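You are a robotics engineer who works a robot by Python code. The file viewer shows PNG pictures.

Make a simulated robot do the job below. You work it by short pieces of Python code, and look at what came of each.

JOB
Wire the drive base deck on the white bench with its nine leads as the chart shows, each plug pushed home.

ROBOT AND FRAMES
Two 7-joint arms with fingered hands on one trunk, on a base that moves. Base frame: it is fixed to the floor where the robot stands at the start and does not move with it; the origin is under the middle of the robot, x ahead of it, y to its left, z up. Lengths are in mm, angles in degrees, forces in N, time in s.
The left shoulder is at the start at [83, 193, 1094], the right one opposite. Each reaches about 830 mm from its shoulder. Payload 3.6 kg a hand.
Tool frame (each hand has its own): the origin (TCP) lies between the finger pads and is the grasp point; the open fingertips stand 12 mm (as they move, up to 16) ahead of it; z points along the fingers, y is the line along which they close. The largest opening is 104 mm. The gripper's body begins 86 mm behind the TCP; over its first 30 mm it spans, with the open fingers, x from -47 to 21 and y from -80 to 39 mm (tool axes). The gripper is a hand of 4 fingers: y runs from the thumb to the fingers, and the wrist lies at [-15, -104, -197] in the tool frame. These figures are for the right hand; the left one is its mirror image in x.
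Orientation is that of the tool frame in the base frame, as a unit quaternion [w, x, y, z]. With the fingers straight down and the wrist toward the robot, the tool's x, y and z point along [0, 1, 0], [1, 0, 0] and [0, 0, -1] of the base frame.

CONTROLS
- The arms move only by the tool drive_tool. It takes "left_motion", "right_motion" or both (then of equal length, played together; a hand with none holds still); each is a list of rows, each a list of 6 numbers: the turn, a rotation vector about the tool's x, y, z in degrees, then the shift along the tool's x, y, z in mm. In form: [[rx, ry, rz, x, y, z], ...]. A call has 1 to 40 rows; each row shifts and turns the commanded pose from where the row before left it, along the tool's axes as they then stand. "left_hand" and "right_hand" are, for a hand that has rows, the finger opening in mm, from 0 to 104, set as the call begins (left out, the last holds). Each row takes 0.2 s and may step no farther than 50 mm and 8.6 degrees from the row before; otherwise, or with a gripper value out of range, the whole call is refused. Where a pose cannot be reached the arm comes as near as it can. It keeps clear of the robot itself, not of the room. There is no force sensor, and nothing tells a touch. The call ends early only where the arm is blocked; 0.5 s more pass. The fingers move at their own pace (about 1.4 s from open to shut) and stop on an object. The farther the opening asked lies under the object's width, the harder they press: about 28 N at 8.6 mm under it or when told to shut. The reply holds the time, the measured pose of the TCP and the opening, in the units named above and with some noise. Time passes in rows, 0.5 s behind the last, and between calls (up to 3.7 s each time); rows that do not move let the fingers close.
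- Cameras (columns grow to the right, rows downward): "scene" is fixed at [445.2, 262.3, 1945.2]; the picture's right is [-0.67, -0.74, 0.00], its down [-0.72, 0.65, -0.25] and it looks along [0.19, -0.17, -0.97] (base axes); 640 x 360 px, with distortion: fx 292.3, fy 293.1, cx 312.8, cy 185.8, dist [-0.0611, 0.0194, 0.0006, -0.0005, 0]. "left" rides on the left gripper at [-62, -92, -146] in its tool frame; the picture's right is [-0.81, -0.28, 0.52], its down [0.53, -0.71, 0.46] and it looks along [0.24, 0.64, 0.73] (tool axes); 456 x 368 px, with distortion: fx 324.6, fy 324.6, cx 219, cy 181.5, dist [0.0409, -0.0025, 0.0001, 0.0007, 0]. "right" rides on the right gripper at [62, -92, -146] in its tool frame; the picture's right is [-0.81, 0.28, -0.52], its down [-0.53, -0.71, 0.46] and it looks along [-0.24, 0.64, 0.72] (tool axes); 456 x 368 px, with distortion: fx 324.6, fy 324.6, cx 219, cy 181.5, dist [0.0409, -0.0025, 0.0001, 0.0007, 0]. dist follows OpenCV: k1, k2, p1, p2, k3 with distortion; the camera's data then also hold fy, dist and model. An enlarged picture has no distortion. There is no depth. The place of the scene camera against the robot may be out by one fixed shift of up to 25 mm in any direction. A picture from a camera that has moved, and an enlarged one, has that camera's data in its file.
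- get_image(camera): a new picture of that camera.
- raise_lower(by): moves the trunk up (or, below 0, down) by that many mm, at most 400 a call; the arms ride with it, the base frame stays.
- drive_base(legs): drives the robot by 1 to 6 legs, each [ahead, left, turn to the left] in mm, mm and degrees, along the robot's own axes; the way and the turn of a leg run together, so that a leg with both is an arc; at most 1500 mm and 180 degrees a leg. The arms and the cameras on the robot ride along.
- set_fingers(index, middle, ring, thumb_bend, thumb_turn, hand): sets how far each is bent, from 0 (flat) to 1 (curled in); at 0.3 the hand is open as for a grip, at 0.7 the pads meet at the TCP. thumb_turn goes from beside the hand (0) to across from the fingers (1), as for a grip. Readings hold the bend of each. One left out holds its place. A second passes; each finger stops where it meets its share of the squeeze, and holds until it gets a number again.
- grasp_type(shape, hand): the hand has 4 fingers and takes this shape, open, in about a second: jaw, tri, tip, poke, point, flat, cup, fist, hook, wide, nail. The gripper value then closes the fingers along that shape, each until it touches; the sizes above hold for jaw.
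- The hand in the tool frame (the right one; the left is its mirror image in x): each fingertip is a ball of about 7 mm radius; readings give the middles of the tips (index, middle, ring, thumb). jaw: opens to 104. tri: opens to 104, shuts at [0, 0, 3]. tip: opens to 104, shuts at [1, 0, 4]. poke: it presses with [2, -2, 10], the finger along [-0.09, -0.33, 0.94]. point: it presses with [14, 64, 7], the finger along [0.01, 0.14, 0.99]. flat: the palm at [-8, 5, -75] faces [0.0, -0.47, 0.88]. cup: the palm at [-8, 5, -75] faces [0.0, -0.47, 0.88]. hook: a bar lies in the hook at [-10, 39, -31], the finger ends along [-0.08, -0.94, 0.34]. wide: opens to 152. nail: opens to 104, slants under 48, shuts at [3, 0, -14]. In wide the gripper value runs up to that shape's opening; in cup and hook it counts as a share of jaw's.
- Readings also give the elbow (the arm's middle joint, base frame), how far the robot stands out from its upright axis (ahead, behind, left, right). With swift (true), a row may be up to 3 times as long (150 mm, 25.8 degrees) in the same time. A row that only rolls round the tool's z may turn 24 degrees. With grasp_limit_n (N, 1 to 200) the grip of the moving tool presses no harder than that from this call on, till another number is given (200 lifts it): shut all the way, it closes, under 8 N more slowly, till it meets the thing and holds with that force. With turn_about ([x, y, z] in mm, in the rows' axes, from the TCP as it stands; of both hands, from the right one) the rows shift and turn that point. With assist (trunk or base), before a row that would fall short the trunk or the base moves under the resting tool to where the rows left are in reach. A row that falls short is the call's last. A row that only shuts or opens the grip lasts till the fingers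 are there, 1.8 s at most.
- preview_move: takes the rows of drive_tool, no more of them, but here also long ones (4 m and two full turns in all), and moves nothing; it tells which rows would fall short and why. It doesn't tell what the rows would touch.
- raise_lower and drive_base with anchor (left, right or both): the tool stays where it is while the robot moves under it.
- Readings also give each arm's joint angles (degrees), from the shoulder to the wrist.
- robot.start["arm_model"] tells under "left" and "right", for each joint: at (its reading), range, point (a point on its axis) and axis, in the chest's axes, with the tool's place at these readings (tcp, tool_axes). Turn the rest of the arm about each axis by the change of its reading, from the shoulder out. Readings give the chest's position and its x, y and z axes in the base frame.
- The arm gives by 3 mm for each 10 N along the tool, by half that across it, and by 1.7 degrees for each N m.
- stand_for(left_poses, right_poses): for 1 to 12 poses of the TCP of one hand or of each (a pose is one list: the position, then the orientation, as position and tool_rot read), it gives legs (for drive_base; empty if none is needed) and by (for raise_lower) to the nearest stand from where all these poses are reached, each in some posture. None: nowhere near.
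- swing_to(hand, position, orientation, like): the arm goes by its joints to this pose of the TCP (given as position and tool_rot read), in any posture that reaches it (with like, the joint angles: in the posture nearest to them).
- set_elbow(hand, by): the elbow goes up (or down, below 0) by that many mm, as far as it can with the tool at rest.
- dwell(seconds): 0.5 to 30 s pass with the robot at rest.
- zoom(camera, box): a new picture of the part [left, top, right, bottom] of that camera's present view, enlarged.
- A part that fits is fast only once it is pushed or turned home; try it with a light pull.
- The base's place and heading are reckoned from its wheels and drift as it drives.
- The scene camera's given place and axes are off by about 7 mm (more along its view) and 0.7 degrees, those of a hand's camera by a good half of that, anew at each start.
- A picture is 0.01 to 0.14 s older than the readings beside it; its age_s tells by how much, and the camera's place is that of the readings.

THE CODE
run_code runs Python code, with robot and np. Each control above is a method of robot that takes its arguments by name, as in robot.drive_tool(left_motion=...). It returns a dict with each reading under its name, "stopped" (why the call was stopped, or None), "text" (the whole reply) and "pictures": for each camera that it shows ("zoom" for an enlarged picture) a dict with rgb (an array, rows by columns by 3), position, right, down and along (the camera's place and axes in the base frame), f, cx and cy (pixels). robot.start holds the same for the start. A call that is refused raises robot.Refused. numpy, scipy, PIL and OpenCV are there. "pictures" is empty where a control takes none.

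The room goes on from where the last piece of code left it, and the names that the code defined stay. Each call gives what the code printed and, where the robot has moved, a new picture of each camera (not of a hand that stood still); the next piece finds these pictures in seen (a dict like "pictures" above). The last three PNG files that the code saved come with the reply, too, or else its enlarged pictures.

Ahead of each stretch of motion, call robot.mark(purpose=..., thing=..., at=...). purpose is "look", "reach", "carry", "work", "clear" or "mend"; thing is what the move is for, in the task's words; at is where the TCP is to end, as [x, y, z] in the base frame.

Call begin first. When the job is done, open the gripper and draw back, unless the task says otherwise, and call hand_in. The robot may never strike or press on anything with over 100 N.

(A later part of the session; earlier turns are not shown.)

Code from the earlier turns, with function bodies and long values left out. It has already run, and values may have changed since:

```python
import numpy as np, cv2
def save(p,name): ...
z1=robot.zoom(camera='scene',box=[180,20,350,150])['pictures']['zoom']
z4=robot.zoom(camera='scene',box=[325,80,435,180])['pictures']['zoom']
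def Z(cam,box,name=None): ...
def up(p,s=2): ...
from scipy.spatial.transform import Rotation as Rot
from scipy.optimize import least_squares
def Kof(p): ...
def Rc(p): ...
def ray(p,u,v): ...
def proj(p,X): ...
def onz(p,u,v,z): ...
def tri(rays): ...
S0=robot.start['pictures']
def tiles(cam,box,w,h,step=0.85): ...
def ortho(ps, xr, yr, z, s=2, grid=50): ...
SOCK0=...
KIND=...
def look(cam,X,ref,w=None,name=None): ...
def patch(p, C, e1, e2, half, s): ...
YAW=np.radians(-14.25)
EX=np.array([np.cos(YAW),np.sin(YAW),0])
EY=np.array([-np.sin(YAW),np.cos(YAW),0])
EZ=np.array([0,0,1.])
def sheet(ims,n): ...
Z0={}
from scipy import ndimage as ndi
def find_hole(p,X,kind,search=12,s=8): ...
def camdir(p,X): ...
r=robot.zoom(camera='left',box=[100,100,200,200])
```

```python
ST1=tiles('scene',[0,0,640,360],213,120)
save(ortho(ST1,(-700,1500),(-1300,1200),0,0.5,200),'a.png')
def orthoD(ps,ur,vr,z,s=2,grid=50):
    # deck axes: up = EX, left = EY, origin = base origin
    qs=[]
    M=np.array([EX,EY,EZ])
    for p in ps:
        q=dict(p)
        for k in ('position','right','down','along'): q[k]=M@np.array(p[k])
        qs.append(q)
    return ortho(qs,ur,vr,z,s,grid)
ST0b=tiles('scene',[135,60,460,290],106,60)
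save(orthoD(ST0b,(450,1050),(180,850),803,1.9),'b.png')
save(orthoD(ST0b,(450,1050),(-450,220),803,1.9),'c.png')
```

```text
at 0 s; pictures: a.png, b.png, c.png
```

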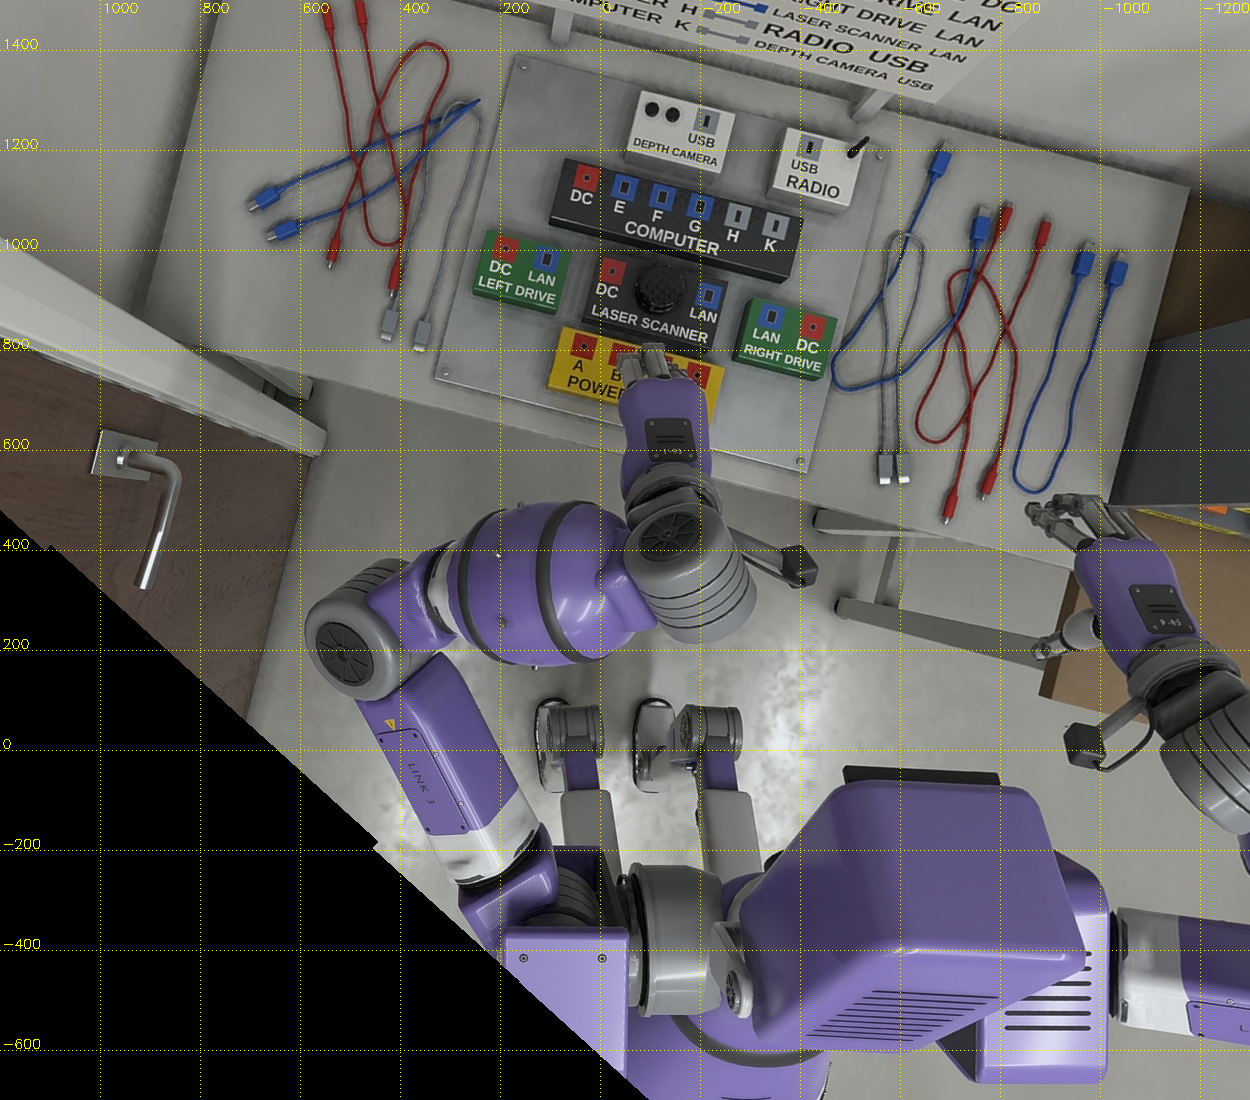

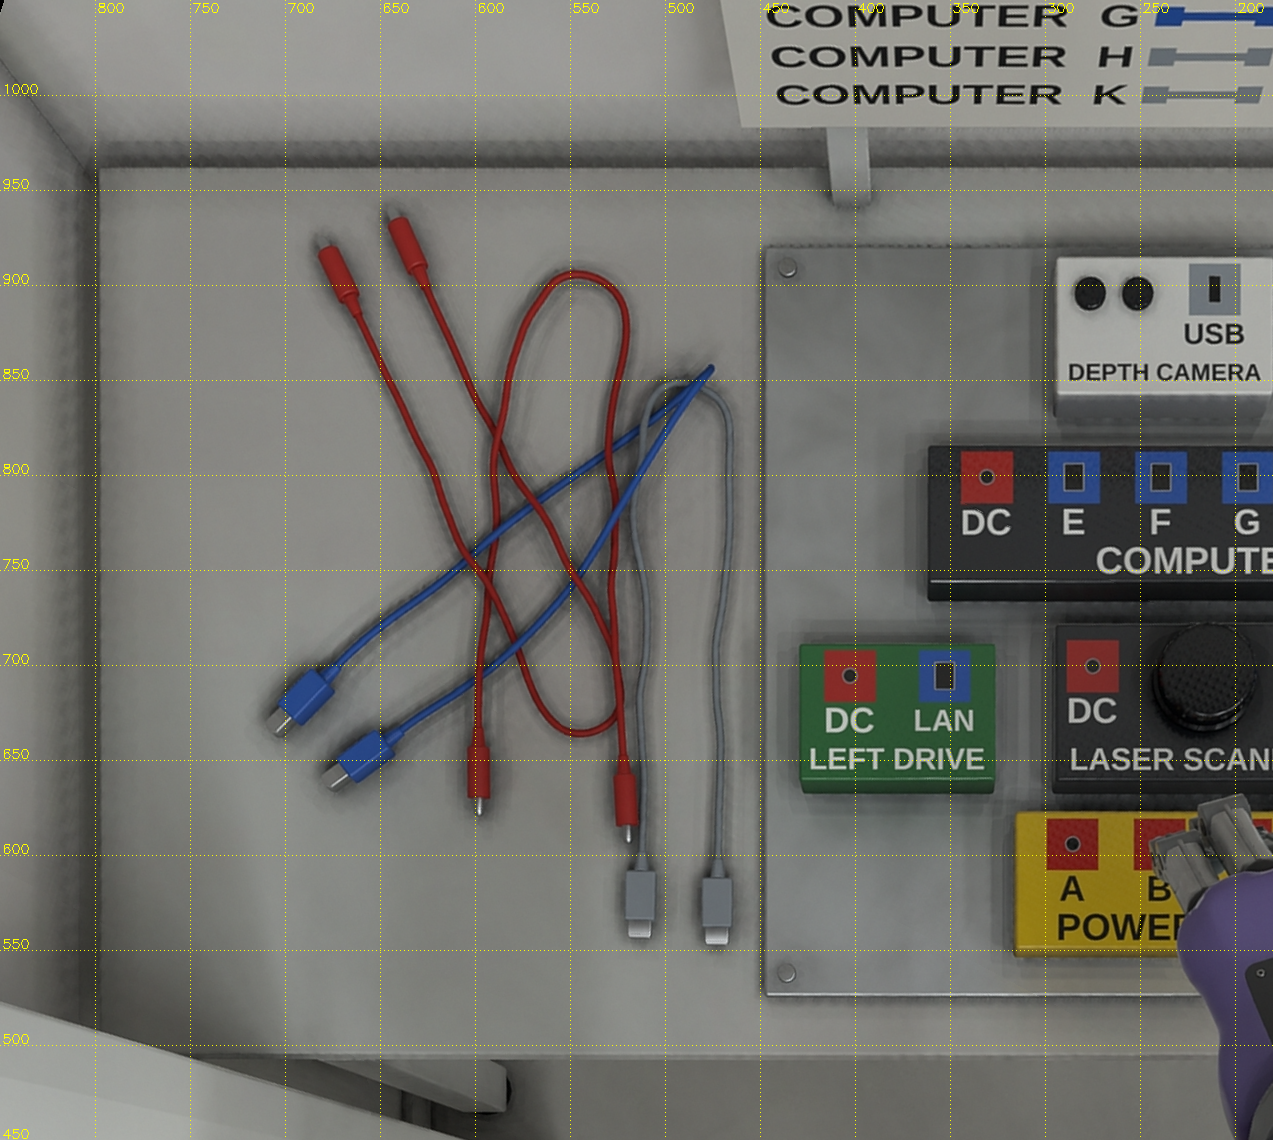

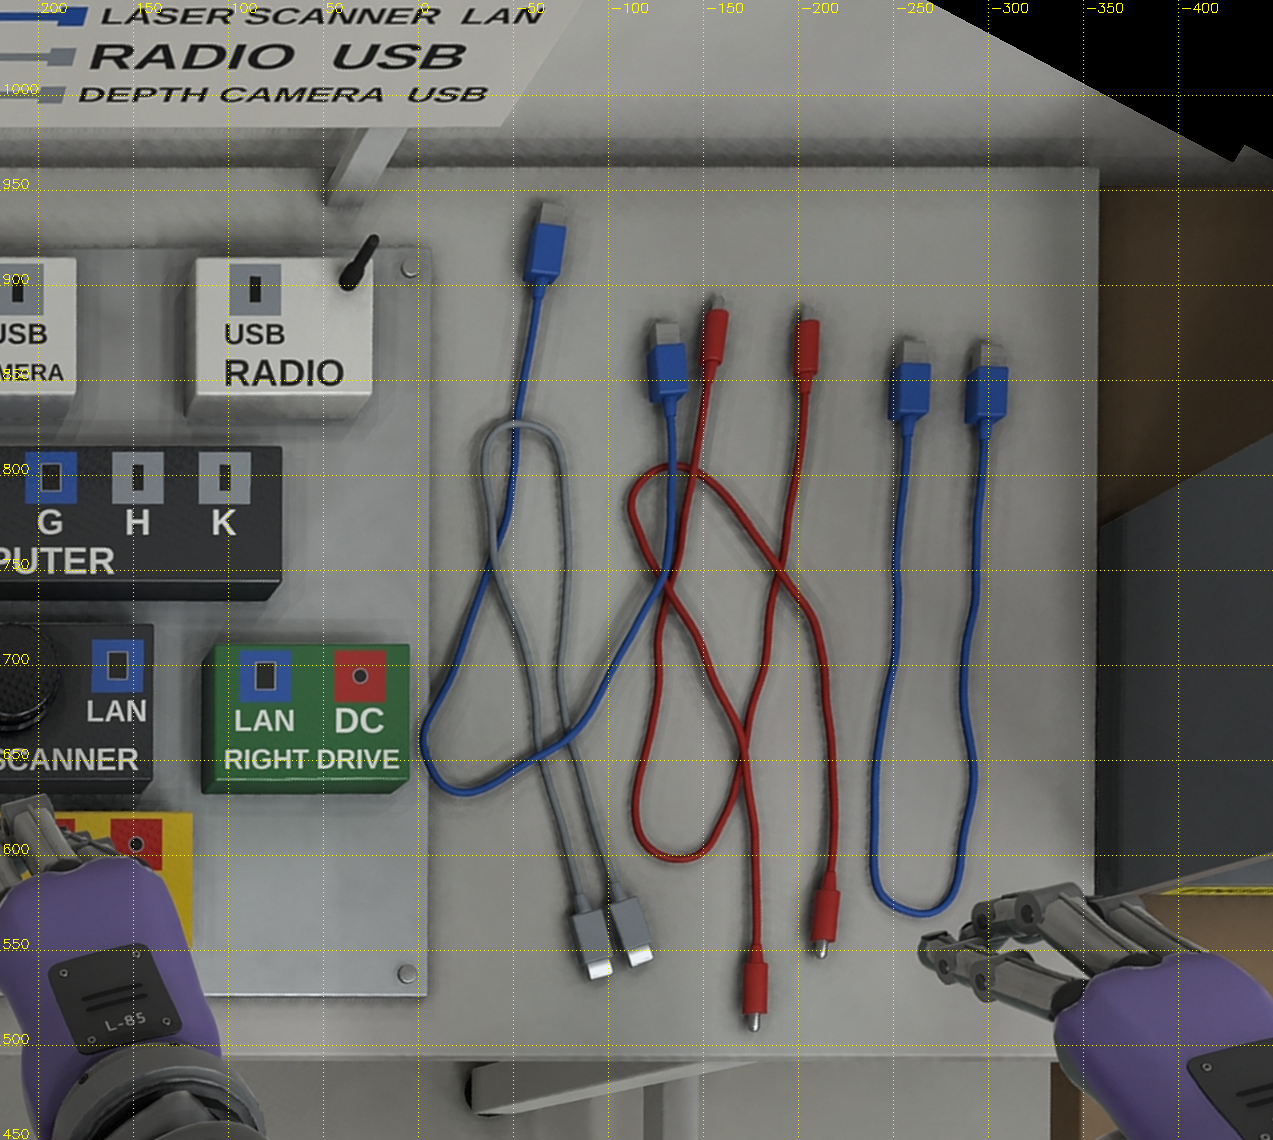

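```python
AM=robot.start['arm_model']
MD=np.array([EX,EY,EZ])
def D2B(p): return MD.T@np.array(p,float)
def B2D(p): return MD@np.array(p,float)
def orth(M):
    u,s,vt=np.linalg.svd(M); return u@vt
def q2R(q): return Rot.from_quat([q[1],q[2],q[3],q[0]]).as_matrix()
def R2q(R):
    q=Rot.from_matrix(R).as_quat(); return [float(q[3]),float(q[0]),float(q[1]),float(q[2])]
def rotv(a,t):
    K=np.array([[0,-a[2],a[1]],[a[2],0,-a[0]],[-a[1],a[0],0]]); return np.eye(3)+np.sin(t)*K+(1-np.cos(t))*K@K
class Arm:
    def __init__(s,h):
        m=AM[h]; s.at=np.array(m['at']); s.lo,s.hi=np.array(m['range']).T; s.P=np.array(m['point']); s.A=np.array(m['axis']); s.A/=np.linalg.norm(s.A,axis=1)[:,None]
        s.t=np.array(m['tcp']); s.R=orth(np.array(m['tool_axes']).T)
    def fk(s,q,jac=False):
        R=np.eye(3);t=np.zeros(3);pts=[];ax=[]
        for i in range(7):
            pts.append(R@s.P[i]+t); ax.append(R@s.A[i])
            Ri=rotv(s.A[i],np.radians(q[i]-s.at[i])); t=R@(s.P[i]-Ri@s.P[i])+t; R=R@Ri
        p=R@s.t+t; Rt=R@s.R; pts=np.array(pts); ax=np.array(ax)
        if jac: return p,Rt,pts,np.vstack([np.cross(ax,p-pts).T,200*ax.T])*np.pi/180
        return p,Rt,pts
    def ik(s,p,R,q0,it=60,marg=2,center=0.0):
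        q=np.array(q0,float)
        for k in range(it):
            pp,RR,pts,J=s.fk(q,True)
            e=np.r_[p-pp,200*Rot.from_matrix(R@RR.T).as_rotvec()]
            if np.linalg.norm(e)<0.3: return q,0.
            n=np.linalg.norm(e); e=e*min(1,80/n)
            free=np.ones(7,bool)
            for _ in range(3):
                Jf=J*free; dq=Jf.T@np.linalg.solve(Jf@Jf.T+0.05*np.eye(6),e)
                bad=((q>=s.hi-marg-1e-6)&(dq>0))|((q<=s.lo+marg+1e-6)&(dq<0))
                if not bad.any(): break
                free&=~bad
            dq*=min(1,20/max(1e-9,np.abs(dq).max()))
            q=np.clip(q+dq,s.lo+marg,s.hi-marg)
        return q,n
ARM={h:Arm(h) for h in('left','right')}
last=dict(robot.start)
CH0=(np.array(last['chest position'])-np.array([*last['robot x, y, heading'][:2],0]),np.array(last['chest axes']).T)
for h in ARM:
    p,R,pts=ARM[h].fk(last[h+'_joint angles']); print(h,CH0[1]@p+last['chest position'],(CH0[1]@pts.T).T+last['chest position'])
    print('links',np.linalg.norm(pts[3]-pts[1]),np.linalg.norm(pts[5]-pts[3]),(pts[5]-p)@R,(pts[6]-p)@R)
save(up(Z('scene',[400,0,560,130])),'a.png')
save(up(Z('right',[150,0,330,130])),'b.png')
save(up(Z('left',[130,40,260,170])),'c.png')
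```

```text
left [ 515.99  103.59 1119.71] [[  82.08  123.8  1094.21]
 [  82.08  191.8  1094.21]
 [ 161.33  241.14 1100.77]
 [ 356.81  336.8  1135.06]
 [ 392.51  273.08 1198.4 ]
 [ 411.75  118.45 1317.08]
 [ 444.82  118.56 1273.08]]
links 313.33044795048994 289.5385811942858 [  14.96 -104.4  -197.29] [  15.03  -71.28 -153.32]
right [ 395.51 -219.59 1121.2 ] [[  82.08 -125.4  1094.21]
 [  82.08 -193.4  1094.21]
 [  81.51 -273.18 1143.27]
 [ 103.02 -449.64 1273.3 ]
 [ 172.95 -389.69 1302.66]
 [ 291.29 -234.43 1318.56]
 [ 324.23 -234.42 1274.58]]
links 313.3240173685405 289.49656028860227 [ -14.96 -104.43 -197.25] [ -14.92  -71.44 -153.31]
at 0 s; pictures: a.png, b.png, c.png
```

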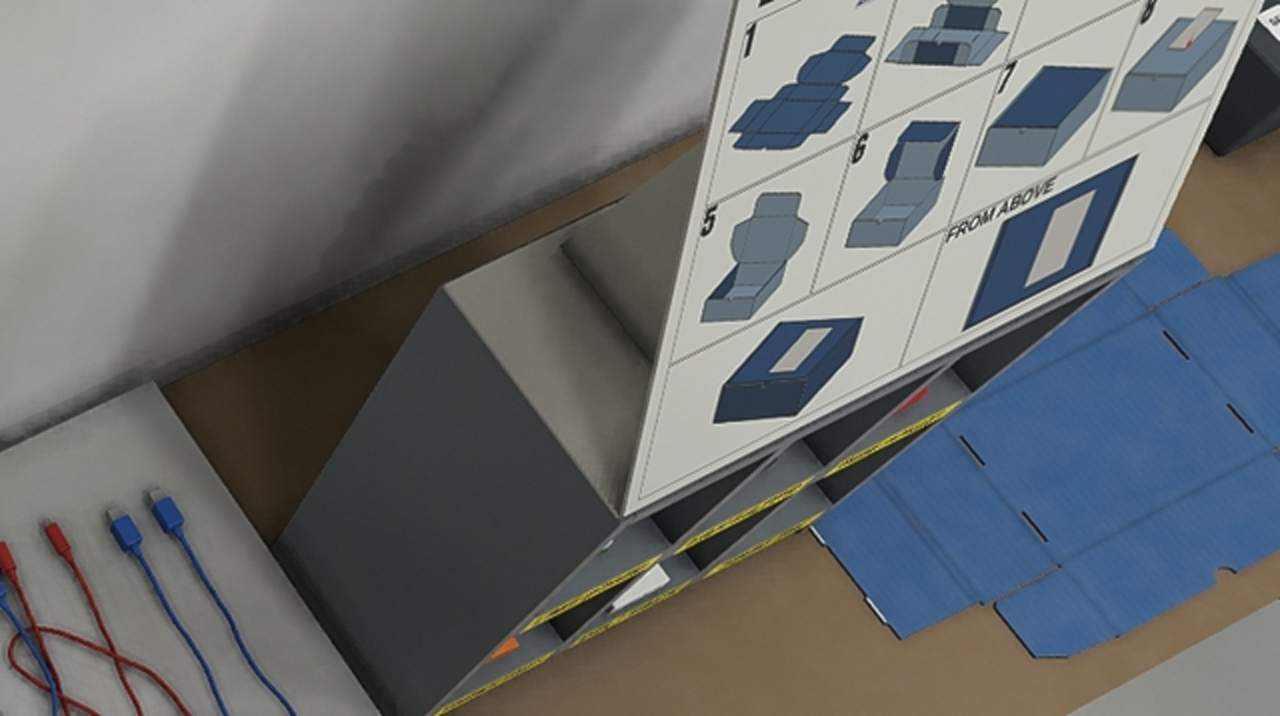

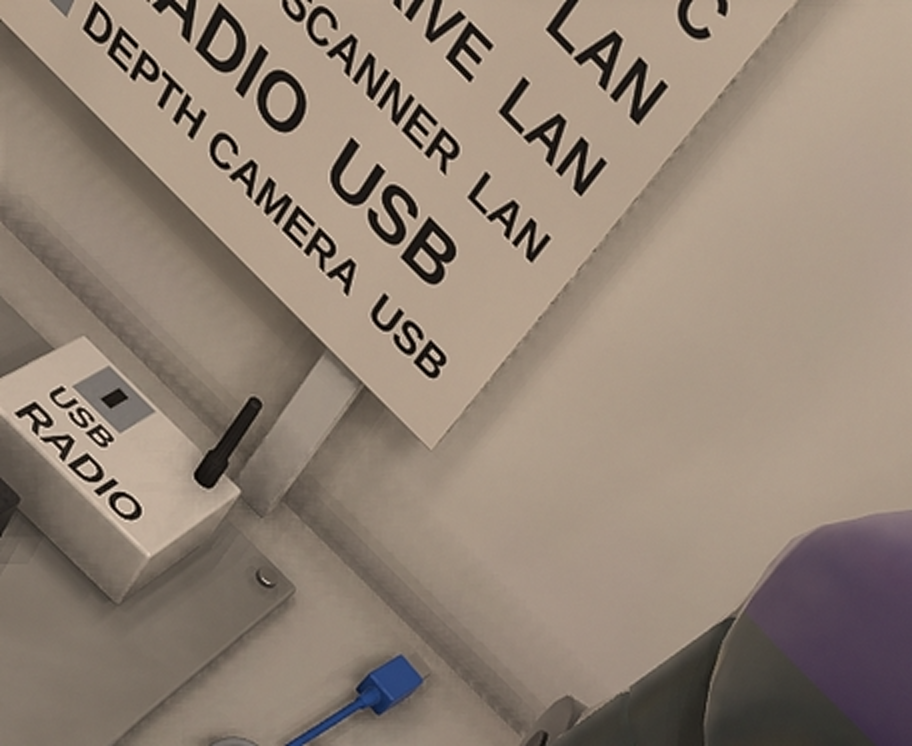

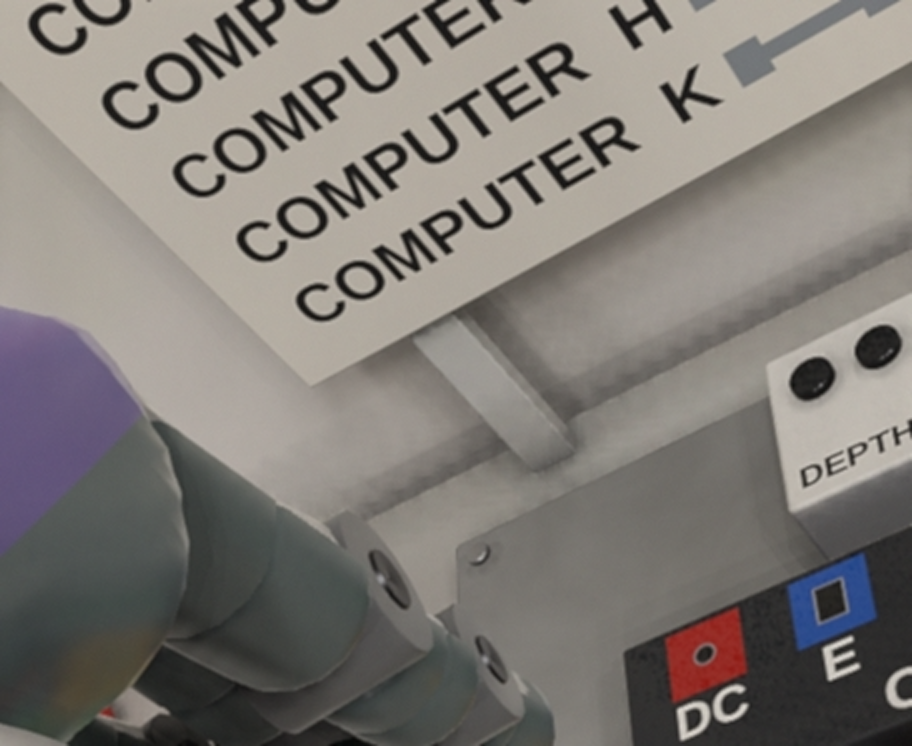

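```python
pa=Z('scene',[400,0,560,130]); pb=Z('right',[150,0,330,130]); pc=Z('left',[130,40,260,170])
def h2(u,v): return ((u+.5)/2-.5,(v+.5)/2-.5)
def rayD(p,u,v):
    o,d=ray(p,u,v); return B2D(o),B2D(d)
def onD(p,uv,ax,val):
    o,d=rayD(p,*uv); return o+d*(val-o[ax])/d[ax]
# chart bottom corners
print('chart BR',B2D(tri([ray(pb,*h2(432,449)),ray(z1,494,205)])[0]))
print('chart BL',B2D(tri([ray(pc,*h2(311,385)),ray(z1,217,330)])[0]))
print('chart top',onD(z1,(117,193),0,945),onD(z1,(510,25),0,945))
# cabinet: vertical edges
for nm,a,b in [('rear',(275,545),(441,287)),('front',(428,715),(620,518)),('board',(624,514),(735,0))]:
    for zz in (800,900,1000,1100,1200,1300,1400):
        print(nm,zz,onD(pa,h2(*a),2,zz),onD(pa,h2(*b),2,zz))
# bench height: deck corner screw and plug tips
pr=Z('right',[105,225,225,325]); 
print('red tip',B2D(tri([ray(pr,186,328),ray(z4,432,310)])[0]),B2D(tri([ray(pr,308,303),ray(z4,440,270)])[0]))
print('screw',B2D(tri([ray(pb,*h2(266,578)),ray(z4,131,104)])[0]))
save(ortho([S0['right']],(450,950),(-400,0),803,2),'a.png')
```

```text
chart BR [926.13  -7.08 890.16]
chart BL [932.19 452.21 890.05]
chart top [ 945.    453.25 1225.24] [ 945.    -17.48 1216.27]
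rear 800 [ 776.74 -366.48  800.  ] [ 925.33 -639.24  800.  ]
rear 900 [ 740.95 -302.71  900.  ] [ 876.57 -551.66  900.  ]
rear 1000 [ 705.17 -238.94 1000.  ] [ 827.81 -464.07 1000.  ]
rear 1100 [ 669.39 -175.17 1100.  ] [ 779.05 -376.48 1100.  ]
rear 1200 [ 633.6 -111.4 1200. ] [ 730.29 -288.89 1200.  ]
rear 1300 [ 597.82  -47.63 1300.  ] [ 681.53 -201.3  1300.  ]
rear 1400 [ 562.03   16.14 1400.  ] [ 632.77 -113.71 1400.  ]
front 800 [ 585.09 -391.95  800.  ] [ 660.39 -641.44  800.  ]
front 900 [ 566.04 -325.96  900.  ] [ 634.76 -553.66  900.  ]
front 1000 [ 546.99 -259.96 1000.  ] [ 609.14 -465.88 1000.  ]
front 1100 [ 527.94 -193.97 1100.  ] [ 583.52 -378.1  1100.  ]
front 1200 [ 508.89 -127.97 1200.  ] [ 557.89 -290.32 1200.  ]
front 1300 [ 489.84  -61.98 1300.  ] [ 532.27 -202.54 1300.  ]
front 1400 [ 470.79    4.01 1400.  ] [ 506.64 -114.76 1400.  ]
board 800 [ 661.94 -646.78  800.  ] [ 1060.86 -1068.68   800.  ]
board 900 [ 636.18 -558.53  900.  ] [1000.27 -943.6   900.  ]
board 1000 [ 610.42 -470.29 1000.  ] [ 939.67 -818.51 1000.  ]
board 1100 [ 584.66 -382.04 1100.  ] [ 879.08 -693.42 1100.  ]
board 1200 [ 558.9  -293.79 1200.  ] [ 818.48 -568.33 1200.  ]
board 1300 [ 533.14 -205.55 1300.  ] [ 757.89 -443.25 1300.  ]
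board 1400 [ 507.38 -117.3  1400.  ] [ 697.3  -318.16 1400.  ]
red tip [ 507.43 -178.03  794.49] [ 545.87 -212.94  795.71]
screw [906.35   7.4  801.68]
at 0 s; pictures: a.png
```

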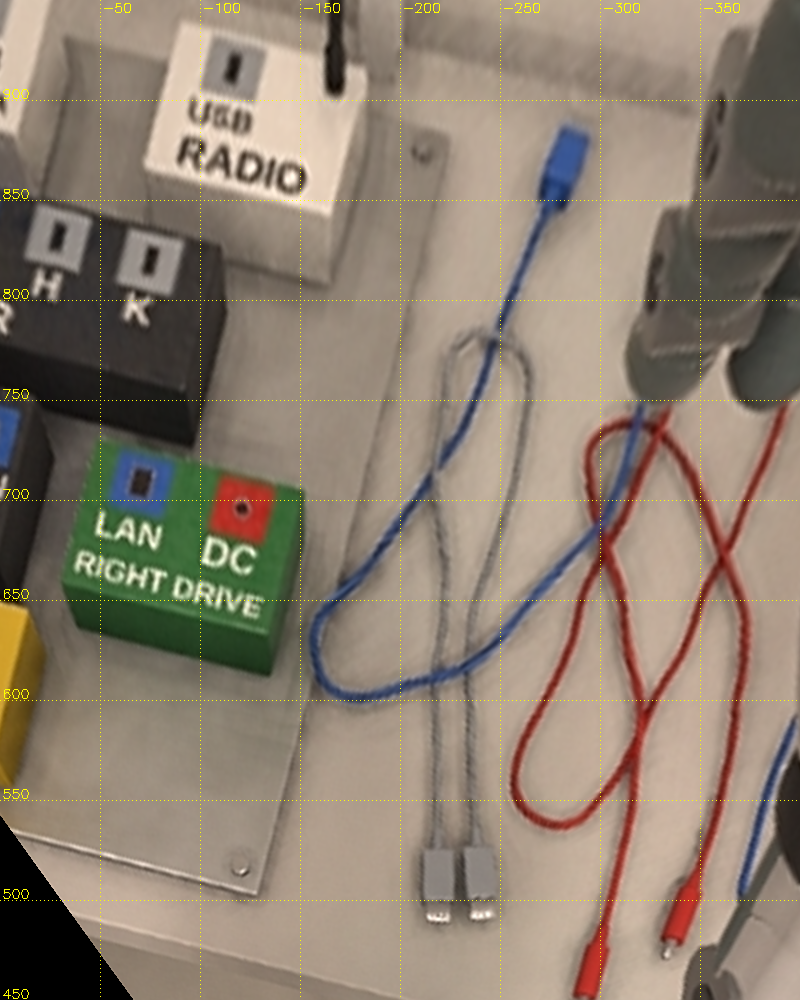

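```python
robot.mark(purpose='reach',thing='plug of the first lead',at=[396.7,-219.2,1122.9])
r=robot.grasp_type(shape='nail',hand='right'); print(r['text']); last.update(r)
save(up(Z('scene',[410,115,520,200])),'a.png')
save(up(robot.get_image(camera='right')['pictures']['right']),'b.png')
```

```text
t: 0.9
left_position: [515.4, 104.2, 1119.6]
left_tool_rot: [-0.001, 0.707, 0.707, 0.0]
left_gripper_width: 103.7
left_shape: jaw
left_bend: [0.3, 0.3, 0.3, 0.3, 0.97]
left_fingertips: [[-6.5, 57.9, 3.6], [10.9, 58.5, 4.3], [27.5, 59.9, 0.0], [0.2, -59.3, 1.9]]
left_joint angles: [127.7, 31.8, -51.5, 106.9, 67.6, -115.2, 60.8]
left_elbow: [357.3, 340.0, 1134.0]
right_position: [396.6, -219.3, 1122.9]
right_tool_rot: [0.0, 0.707, 0.707, 0.0]
right_gripper_width: 103.1
right_shape: nail
right_bend: [0.31, 0.9, 0.92, 0.3, 0.97]
right_fingertips: [[2.1, 58.0, 2.9], [-9.3, -4.1, -42.2], [-25.2, -6.4, -50.3], [0.2, -59.5, 2.5]]
right_joint angles: [33.6, 121.6, 38.4, 129.5, 108.4, -72.7, 56.2]
right_elbow: [104.2, -450.6, 1271.5]
trunk travel left (down, up): [-325.0, 211.0]
robot x, y, heading: [-2.0, -2.3, 0.0]
stands out: [593.0, 279.0, 412.0, 525.0]
chest position: [65.2, -0.8, 1105.1]
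chest axes: [[0.8388, 0.0, -0.5444], [0.0, 1.0, 0.0], [0.5444, 0.0, 0.8388]]
at 1 s; pictures: scene, a.png, b.png
```

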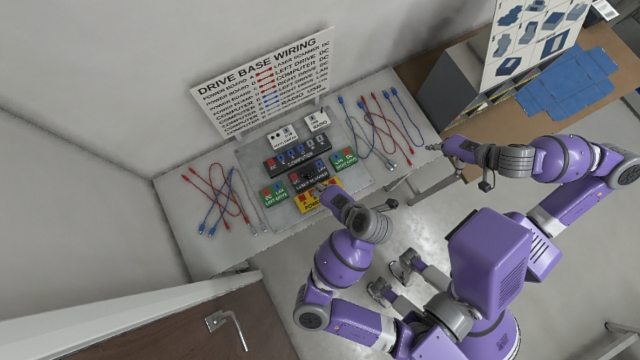

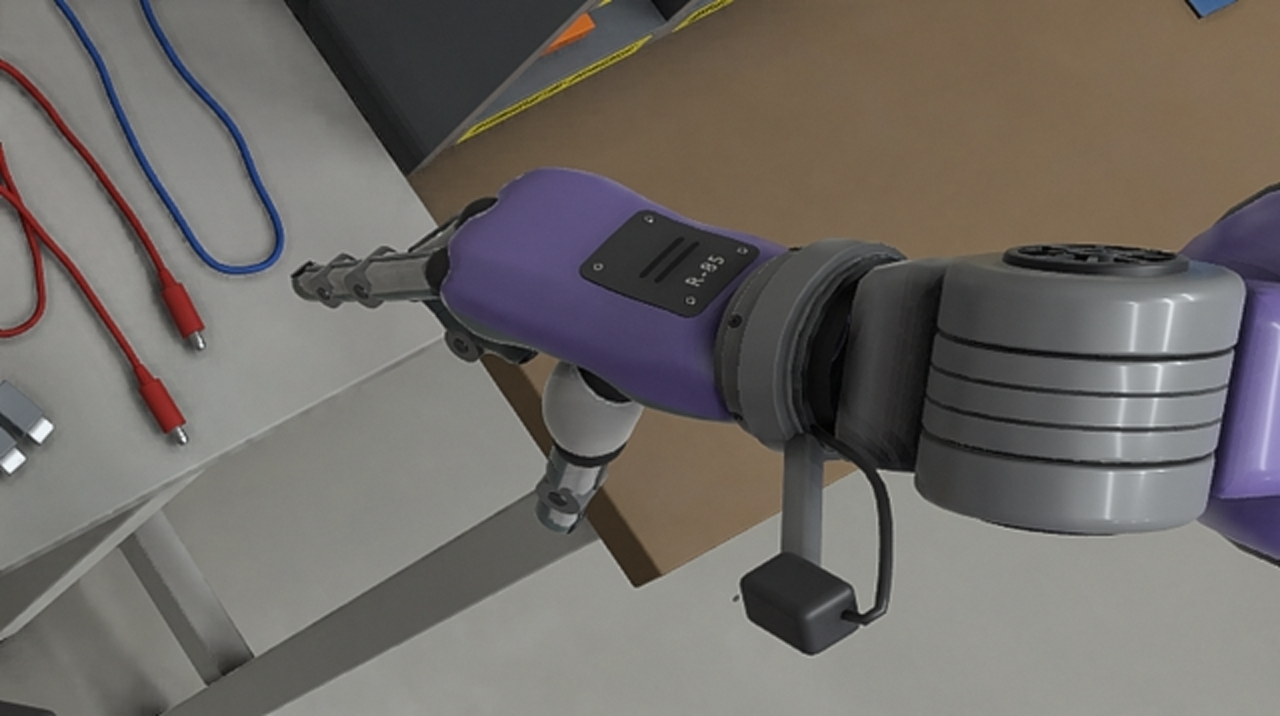

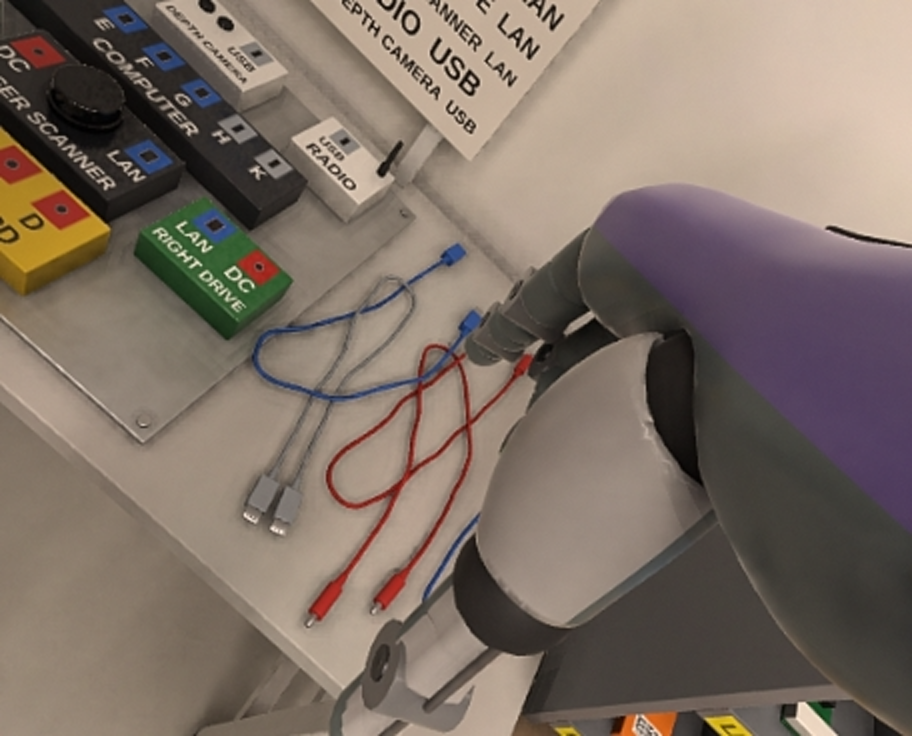

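```python
bad={('scene','B'),('scene','C'),('scene','D'),('right','C'),('left','RDC')}
OBS0={}
for (cam,k),p in Z0.items():
    if (cam,k) in bad: continue
    Xn,sc,ar=find_hole(p,np.array([*SOCK0[k],833.]),KIND[k]); OBS0[cam,k]=camdir(p,Xn)
names=list(SOCK0)
def res0(x):
    S=np.c_[x[:36].reshape(18,2),np.full(18,x[36])]; c={cam:x[37+6*i:43+6*i] for i,cam in enumerate(['scene','left','right'])}
    out=[]
    for (cam,k),d in OBS0.items():
        p=Z0[cam,k]; R=Rc(p)@Rot.from_rotvec(np.radians(c[cam][3:])).as_matrix(); o=p['position']+c[cam][:3]
        q=(S[names.index(k)]-o)@R; out+=list((q[:2]/q[2]-d)*q[2]/0.08)
    out+=list(c['scene']/[14,14,15,.4,.4,.4])+list(c['left']/[2,2,2.5,.25,.25,.25])+list(c['right']/[2,2,2.5,.25,.25,.25])
    return np.array(out)
x0=np.r_[np.array([SOCK0[k] for k in names],float).ravel(),833,np.zeros(18)]
s0=least_squares(res0,x0); print(np.sqrt(np.mean(s0.fun[:-18]**2)),s0.x[36]); print(s0.x[37:].reshape(3,6))
cov=np.linalg.inv(s0.jac.T@s0.jac); print('sd z',np.sqrt(cov[36,36]))
SOCK={k:np.r_[s0.x[2*i:2*i+2],s0.x[36]] for i,k in enumerate(names)}
for k in names: print(k,B2D(SOCK[k]))
CORR0={cam:s0.x[37+6*i:43+6*i] for i,cam in enumerate(['scene','left','right'])}
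def fix0(p,cam):
    q=dict(p); c=CORR0[cam]; R=Rc(p)@Rot.from_rotvec(np.radians(c[3:])).as_matrix()
    q['position']=p['position']+c[:3]; q['right'],q['down'],q['along']=R.T; return q
prr=robot.get_image(camera='right')['pictures']['right']
zr_usb=Z('right',[105,225,181,286]); zr_dc=Z('right',[140,265,216,326]); zr_lan=Z('right',[195,112,271,173])
save(up(zr_usb),'a.png');save(up(zr_dc),'b.png');save(up(zr_lan),'c.png')
```

```text
0.4973454451923497 837.3182099533357
[[ 0.04 -4.52 -2.35 -0.52 -0.06  0.02]
 [-0.64  0.29 -0.24 -0.09  0.04  0.14]
 [ 0.64 -0.19  0.31 -0.09 -0.1  -0.05]]
sd z 4.923497128828054
A [591.   289.73 837.32]
B [590.9  245.66 837.32]
C [590.84 201.49 837.32]
D [590.69 157.31 837.32]
LDC [676.5  402.98 837.32]
LLAN [676.5  354.84 837.32]
SDC [681.34 279.57 837.32]
SLAN [681.03 167.14 837.32]
RLAN [675.84  91.83 837.32]
RDC [675.82  43.71 837.32]
CDC [776.68 333.54 837.32]
E [776.56 289.35 837.32]
F [776.53 245.13 837.32]
G [776.44 201.03 837.32]
H [776.27 156.79 837.32]
K [776.17 112.7  837.32]
DUSB [871.67 217.82 837.32]
RUSB [871.56  97.37 837.32]
at 1 s; pictures: a.png, b.png, c.png
```

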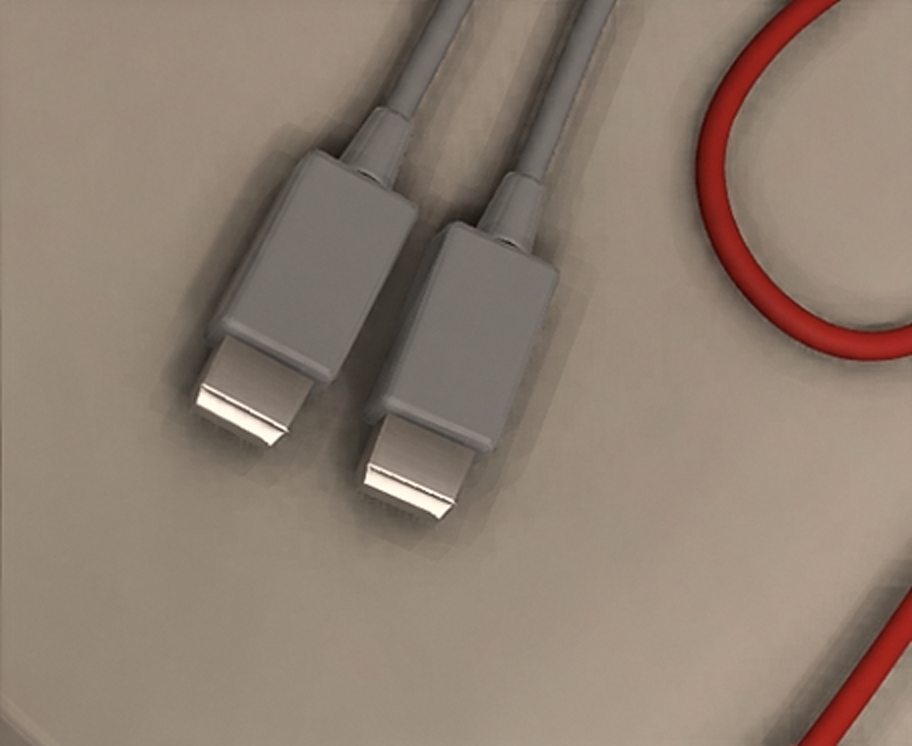

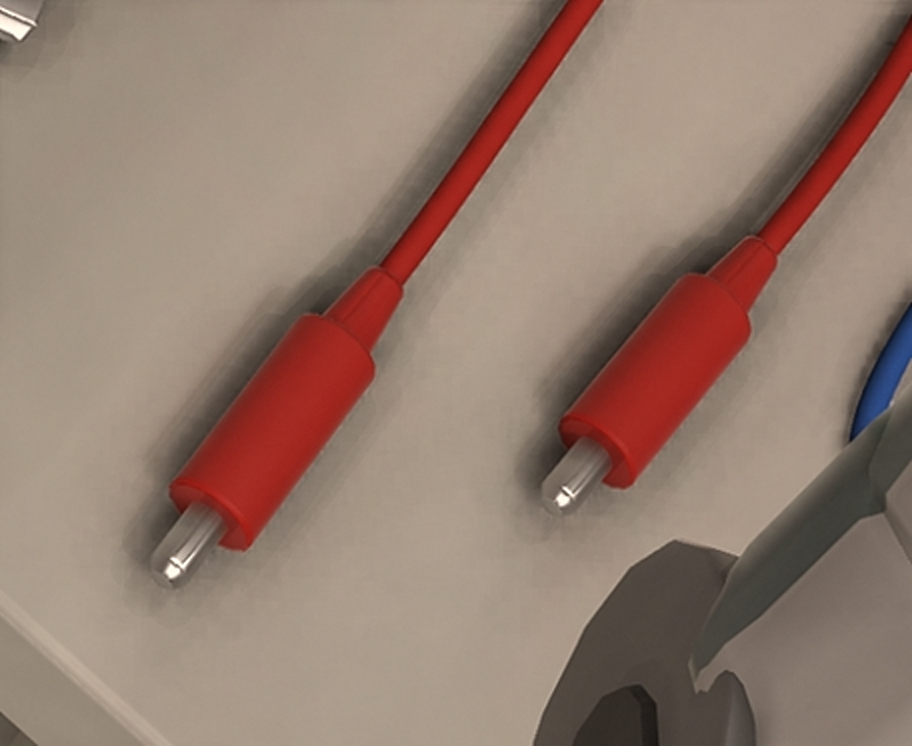

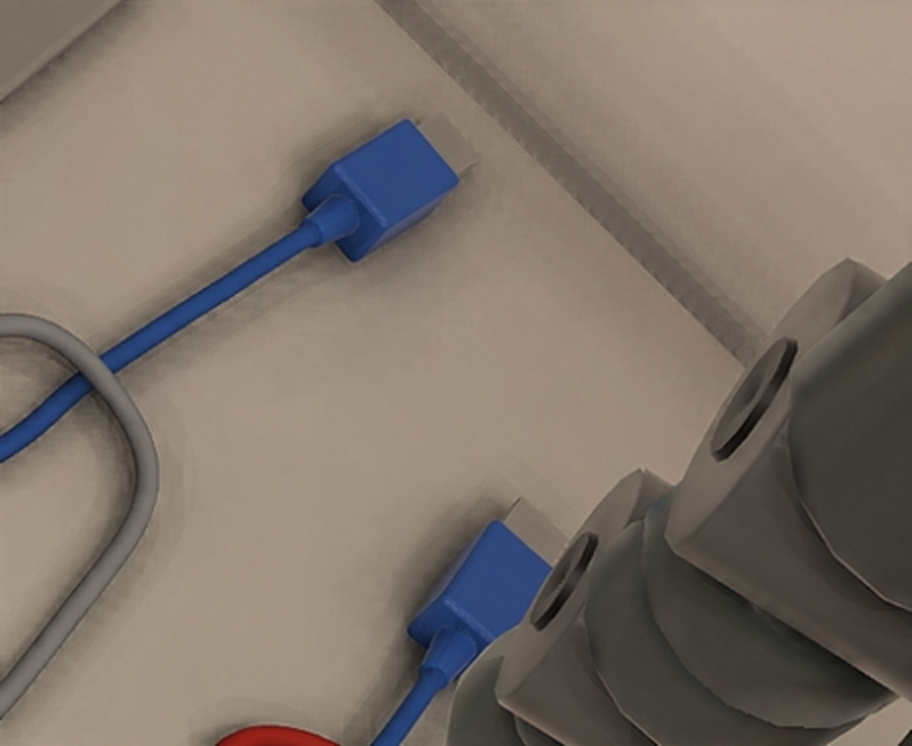

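```python
import time
def toolR(a,y,phi,s):
    a=np.array(a,float);a/=np.linalg.norm(a); y=np.array(y,float); y=y-a*(a@y); y/=np.linalg.norm(y); b=np.cross(y,a); c,n=np.cos(np.radians(phi)),np.sin(np.radians(phi))
    return np.array([s*n*a+c*b,y,c*a-s*n*b]).T
def sgn(h,cfg): return (1 if cfg=='B' else -1)*(1 if h=='right' else -1)
def pickR(a,phi,s): return toolR(a,s*np.cross(a,EZ),phi,s)
def insR(phi,s,y=None): return toolR(-EZ,EX if y is None else y,phi,s)
# analytic-free sampling IK: many seeds
rng=np.random.default_rng(0)
def chest_at(u,v,head=0,dz=0):
    Rz=Rot.from_euler('z',YAW+np.radians(head)).as_matrix()
    return D2B([u,v,dz])+Rz@CH0[0],Rz@orth(CH0[1])
def env_clear(Pd):
    # signed clearance of deck-axes points to the big things
    Pd=np.atleast_2d(Pd); 
    def box(lo,hi): 
        d=np.maximum(np.array(lo)-Pd,Pd-np.array(hi)); return np.linalg.norm(np.maximum(d,0),axis=1)+np.minimum(d.max(1),0)
    return np.min([box([495,-360,0],[965,800,803]),box([965,-2000,0],[2000,2000,3000]),box([0,800,0],[2000,2000,3000]),box([-900,680,0],[470,900,3000]),box([200,615,950],[400,700,1100]),
      box([578,-1200,700],[785,-372,1105]),box([575,-1200,1100],[600,-372,1600]),box([925,-15,885],[965,458,1230]),box([320,-1500,0],[965,-360,790])],axis=0)
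def arm_spheres(h,q,ch):
    p,R,pts=ARM[h].fk(q); m=1 if h=='right' else -1
    L=[(pts[1]+(pts[3]-pts[1])*t,55) for t in(.5,.75,1)]+[(pts[3]+(pts[5]-pts[3])*t,r) for t,r in((.25,55),(.5,65),(.75,60),(1,55))]
    L+=[(p+R@np.array([m*x,y,z]),r) for x,y,z,r in((-15,-65,-145,38),(-13,-25,-105,35),(-13,10,-75,33),(67,-105,-160,23))]
    P=np.array([ch[0]+ch[1]@a for a,r in L]); return P,np.array([r for a,r in L])
def sols(h,p,R,ch,n=12):
    A=ARM[h]; pc=ch[1].T@(p-ch[0]); Rr=ch[1].T@R; out=[]
    w=pc+Rr@np.array([(-15 if h=='right' else 15),-104.4,-197.3])
    if np.linalg.norm(w-A.P[1])>600: return []
    for i in range(n):
        q0=rng.uniform(A.lo*.8,A.hi*.8); q0[3]=90; q0[5]=-abs(q0[5]) if i%3 else abs(q0[5])
        q,e=A.ik(pc,Rr,q0,40)
        if e==0:
            P,rad=arm_spheres(h,q,ch); out.append((min((q-A.lo).min(),(A.hi-q).min()),(env_clear(P@MD.T)-rad).min(),q))
    return out
def ang(d): return D2B([np.cos(np.radians(d)),np.sin(np.radians(d)),0])
PL0={'b1a':(915,-66,-8),'b1b':(855,-131,3),'b2a':(843,-258,-2),'b2b':(841,-299,-2),'r1a':(872,-155,-6),'r1b':(866,-205,0),'r2a':(529,-177,180),'r2b':(569,-214,174),'g1a':(557,-91,192),'g1b':(563,-111,197),
'r3a':(906,673,26),'r3b':(923,637,23),'r4a':(643,598,180),'r4b':(628,521,184),'g2a':(578,513,180),'g2b':(574,473,180),'b3a':(683,688,138),'b3b':(651,659,125)}
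t0=time.time()
for st in [(250,200,0,0)]:
    ch=chest_at(*st)
    for k,(u,v,d) in PL0.items():
        line=k
        for h in('right','left'):
            for cfg,phi in(('A',35),('B',55)):
                S=sols(h,D2B([u,v,811]),pickR(ang(d),phi,sgn(h,cfg)),ch,8); S=[x for x in S if x[1]>0]
                line+='  %s%s:%s'%(h[0],cfg,('%3d/%4d'%(max(S,key=lambda x:x[0])[0],max(S,key=lambda x:x[0])[2][5]) if S else '   -    '))
        print(line)
    for k in names:
        line=k.ljust(4)
        for h in('right','left'):
            for cfg,phi in(('A',35),('B',55)):
                S=sols(h,SOCK[k]+[0,0,20],insR(phi,sgn(h,cfg)),ch,8); S=[x for x in S if x[1]>0]
                line+='  %s%s:%s'%(h[0],cfg,('%3d/%4d'%(max(S,key=lambda x:x[0])[0],max(S,key=lambda x:x[0])[2][5]) if S else '   -    '))
        print(line)
print(time.time()-t0)
```

```text
b1a  rA: 55/ -20  rB: 18/ -96  lA:  7/ -26  lB:   -    
b1b  rA: 57/  38  rB: 20/ -94  lA:   -      lB:   -    
b2a  rA:   -      rB: 29/ -85  lA:   -      lB:   -    
b2b  rA:   -      rB: 32/ -82  lA:   -      lB:   -    
r1a  rA: 57/  36  rB: 14/-100  lA:   -      lB:   -    
r1b  rA: 70/  39  rB: 19/ -80  lA:   -      lB:   -    
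r2a  rA:  3/-111  rB: 22/  92  lA:   -      lB:   -    
r2b  rA:  3/  59  rB:   -      lA:   -      lB:   -    
g1a  rA:  2/-112  rB: 29/  80  lA:   -      lB: 13/ -63
g1b  rA:  3/ 105  rB: 24/ -86  lA:   -      lB:  2/  20
r3a  rA:   -      rB:   -      lA:  4/  86  lB: 26/  78
r3b  rA:   -      rB:   -      lA: 65/ -43  lB: 27/ -87
r4a  rA:   -      rB:   -      lA:  7/  68  lB:  9/ -95
r4b  rA:   -      rB:   -      lA:  3/ 111  lB: 21/  78
g2a  rA:   -      rB:  2/ -70  lA:  5/-107  lB:   -    
g2b  rA:   -      rB: 10/ -73  lA:  3/ 111  lB: 14/  64
b3a  rA:   -      rB:   -      lA:  2/-112  lB:   -    
b3b  rA:   -      rB:   -      lA: 13/ 101  lB: 19/  95
A     rA:   -      rB:   -      lA:   -      lB:  7/-107
B     rA:   -      rB:   -      lA:   -      lB:  3/-110
C     rA:   -      rB:   -      lA:   -      lB:   -    
D     rA:   -      rB:  3/-110  lA:   -      lB:   -    
LDC   rA: 24/ -88  rB:   -      lA:  9/  84  lB: 12/ -95
LLAN  rA:  2/  85  rB:   -      lA:  5/-109  lB:  8/-106
SDC   rA:  4/  84  rB:   -      lA:  3/  89  lB:  4/ 105
SLAN  rA:  3/  75  rB:  2/-112  lA:  7/ -66  lB:   -    
RLAN  rA:  2/  42  rB:  2/ -96  lA: 14/ -84  lB:   -    
RDC   rA:  5/ -29  rB:  4/ 110  lA: 20/ -87  lB:   -    
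CDC   rA: 36/ -60  rB:   -      lA:  2/ -13  lB:  7/ -90
E     rA: 31/ -72  rB:   -      lA: 23/  67  lB:   -    
F     rA: 27/ -66  rB:  2/-107  lA: 23/  67  lB:  2/-112
G     rA: 24/ -71  rB:  2/-112  lA: 24/ -60  lB:  7/-107
H     rA: 23/ -66  rB:   -      lA:  2/ -50  lB:  2/-107
K     rA: 23/ -68  rB:   -      lA: 31/ -67  lB:   -    
DUSB  rA: 49/ -51  rB:  3/  97  lA: 47/ -42  lB:  9/-105
RUSB  rA: 47/  46  rB: 13/-100  lA: 36/ -63  lB:   -    
22.54911708831787
at 1 s; pictures: none, as the robot has not moved
```

```python
import datetime
def bfk(A,Q):
    n=len(Q); R=np.tile(np.eye(3),(n,1,1)); t=np.zeros((n,3)); pts=np.zeros((n,7,3)); ax=np.zeros((n,7,3))
    for i in range(7):
        pts[:,i]=R@A.P[i]+t; ax[:,i]=R@A.A[i]; a=A.A[i]
        K=np.array([[0,-a[2],a[1]],[a[2],0,-a[0]],[-a[1],a[0],0]]); th=np.radians(Q[:,i]-A.at[i])[:,None,None]
        Ri=np.eye(3)+np.sin(th)*K+(1-np.cos(th))*(K@K)
        t=t+np.einsum('nij,nj->ni',R,A.P[i]-Ri@A.P[i]); R=R@Ri
    return R@A.t+t,R@A.R,pts,ax
def bik(A,Pt,Rt,Q,it=50,marg=1,push=True):
    Q=Q.copy(); lo,hi=A.lo+marg,A.hi-marg
    for k in range(it):
        p,R,pts,ax=bfk(A,Q)
        e=np.c_[Pt-p,200*Rot.from_matrix(Rt@R.transpose(0,2,1)).as_rotvec()]; n=np.linalg.norm(e,axis=1)
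        e*=np.minimum(1,120/np.maximum(n,1e-9))[:,None]
        J=np.concatenate([np.cross(ax,p[:,None]-pts),200*ax],2).transpose(0,2,1)*np.pi/180
        m=np.minimum(Q-A.lo,A.hi-Q); W=np.clip(m/15,0.02,1)
        g=(np.exp(-(Q-A.lo)/12)-np.exp(-(A.hi-Q)/12))*(12 if push and k<it-6 else 0)
        JW=J*W[:,None,:]; M=JW@J.transpose(0,2,1)+0.02*np.eye(6)
        dq=g+np.einsum('nij,ni->nj',JW,np.linalg.solve(M,(e-np.einsum('nij,nj->ni',J,g))[...,None])[...,0])
        dq*=np.minimum(1,25/np.maximum(np.abs(dq).max(1),1e-9))[:,None]
        Q=np.clip(Q+dq,lo,hi)
    p,R,pts,ax=bfk(A,Q); n=np.linalg.norm(np.c_[Pt-p,200*Rot.from_matrix(Rt@R.transpose(0,2,1)).as_rotvec()],axis=1)
    return Q,n,p,R,pts
def bspheres(h,p,R,pts):
    m=1 if h=='right' else -1
    L=[(pts[:,1]+(pts[:,3]-pts[:,1])*t,55) for t in(.5,.75,1)]+[(pts[:,3]+(pts[:,5]-pts[:,3])*t,r) for t,r in((.25,55),(.5,65),(.75,60),(1,55))]
    L+=[(p+R@np.array([m*x,y,z]),r) for x,y,z,r in((-15,-65,-145,38),(-13,-25,-105,35),(-13,10,-75,33),(67,-105,-160,23))]
    return np.stack([a for a,r in L],1),np.array([r for a,r in L])
SEEDS=np.array([[100,60,-20,90,60,-70,40],[100,60,-20,90,-100,70,-120],[60,30,20,90,0,-60,0],[60,30,20,90,0,60,0],[120,100,0,90,100,-70,90],[120,100,0,90,-80,70,-90],[90,10,40,80,-90,-60,60],[90,10,-40,80,90,60,-60]],float)
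def best_margin(h,items):
    # items: (p,R,chest) ; returns margin, q
    A=ARM[h]; ns=len(SEEDS)
    Pt=np.repeat([c[1].T@(p-c[0]) for p,R,c in items],ns,0); Rt=np.repeat([c[1].T@R for p,R,c in items],ns,0)
    Q,n,p,R,pts=bik(A,Pt,Rt,np.tile(SEEDS,(len(items),1)))
    S,rad=bspheres(h,p,R,pts); C0=np.repeat([c[0] for _,_,c in items],ns,0); C1=np.repeat([c[1] for _,_,c in items],ns,0)
    W=(np.einsum('nij,nkj->nki',C1,S)+C0[:,None])@MD.T
    cl=(env_clear(W.reshape(-1,3)).reshape(len(Q),-1)-rad).min(1)
    m=np.minimum(Q-A.lo,A.hi-Q); m[:,3]=np.minimum(Q[:,3]-15,m[:,3]); m=m.min(1); m[(n>1)|(cl<5)]=-1
    m=m.reshape(-1,ns); i=m.argmax(1); return m.max(1),Q.reshape(-1,ns,7)[np.arange(len(items)),i]
def chest_at(u,v,head=0,dz=0,db=0):
    Rz=Rot.from_euler('z',YAW+np.radians(head)).as_matrix()
    return D2B([u,v,dz])+Rz@CH0[0],Rz@Rot.from_euler('y',-db,degrees=True).as_matrix()@orth(CH0[1])
def tgt(k,h,cfg):
    phi=35 if cfg=='A' else 55
    if k in PL0: u,v,d=PL0[k]; return D2B([u,v,811]),pickR(ang(d),phi,sgn(h,cfg))
    return SOCK[k]+[0,0,20],insR(phi,sgn(h,cfg))
def table(h,keys,stands):
    items=[(*tgt(k,h,c),chest_at(*st)) for st in stands for k,c in keys]
    m,q=best_margin(h,items); m=m.reshape(len(stands),-1)
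    print(h.ljust(24),' '.join((k+c).rjust(6) for k,c in keys))
    for st,row in zip(stands,m): print(str(st).ljust(24),' '.join(('%6d'%x if x>=0 else '     -') for x in row))
t0=time.time()
stands=[(u,v,0,dz,db) for dz,db in((0,0),(180,20)) for u in(100,200,300) for v in(50,200,330)]
table('right',[('b1a','A'),('b1b','A'),('r1b','A'),('b2a','A'),('b2b','B'),('g1a','A'),('g1a','B'),('r2a','A'),('r2a','B'),('F','A'),('SLAN','A'),('RLAN','A'),('F','B'),('SLAN','B'),('RLAN','B'),('H','B'),('K','B'),('RUSB','B'),('DUSB','B')],stands)
print(time.time()-t0)
```

```text
right                      b1aA   b1bA   r1bA   b2aA   b2bB   g1aA   g1aB   r2aA   r2aB     FA  SLANA  RLANA     FB  SLANB  RLANB     HB     KB  RUSBB  DUSBB
(100, 50, 0, 0, 0)           22     41     29      -     34      1     23      3     27     21     44     38      -      -      4      -      -      -      -
(100, 200, 0, 0, 0)           -      1      -      -     23      4     12      7     11     46     36     35      -     13     15     11     20      -      -
(100, 330, 0, 0, 0)           -      -      -      -      -     13      -     21      -     53     39     44     19     16     21     26     26      -      -
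(200, 50, 0, 0, 0)           61     53      -      -     23      8     30      8      8     31     24     16      -      -      1      -      -      -      -
(200, 200, 0, 0, 0)          58     57     41      -     37      6     23      4     20     39     13     12      3     10     13     13     14     21      -
(200, 330, 0, 0, 0)          34     17      -      -     39      4     12     17      9     35     16     22     14     13     18     15     16     25     23
(300, 50, 0, 0, 0)           35      -      -      -      9     14      -     12      8     33      7      -      -      -      -      -      -      3      -
(300, 200, 0, 0, 0)          43     46     59      -     33      7     28     15     23     16      -      -      1      5     12     11     12     14      7
(300, 330, 0, 0, 0)          61     55     29      -     53      1     23      -     17     12      -      5     12      9      -     12     10     16     14
(100, 50, 0, 180, 20)         -      -      -      -      -      -      -      -     26      -     34     45      -      -      -      -      -      -      -
(100, 200, 0, 180, 20)        -      -      -      -      -      -      -      -      -     35     53     55      -     10     20      -      -      -      -
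(100, 330, 0, 180, 20)        -      -      -      -      -      -      -      -      -     41     59     63      -     22     28     15     25      -      -
(200, 50, 0, 180, 20)        30     42     32      -     39      9     35     12     29     23     41     37      -      -      3      -      -      -      -
(200, 200, 0, 180, 20)       11      8      -      -     33     12     32     14     29     44     35     34      -     12     19     14     18      -      -
(200, 330, 0, 180, 20)        -      -      -      -      -     18      -     22      -     55     37     43     18     23     30     23     27     30      -
(300, 50, 0, 180, 20)        61     58     14      -     37     13     28     16      8     29     30     22      -      -      3      -      -      -      -
(300, 200, 0, 180, 20)       55     51     33      -     32     13     37     14     31     38     19     19      4     12     19     14     18     20      -
(300, 330, 0, 180, 20)       30      -      -      -     37     15     32     22     14     34     22     28     17     24     27     24     28     28     20
1.8371210098266602
at 1 s; pictures: none, as the robot has not moved
```

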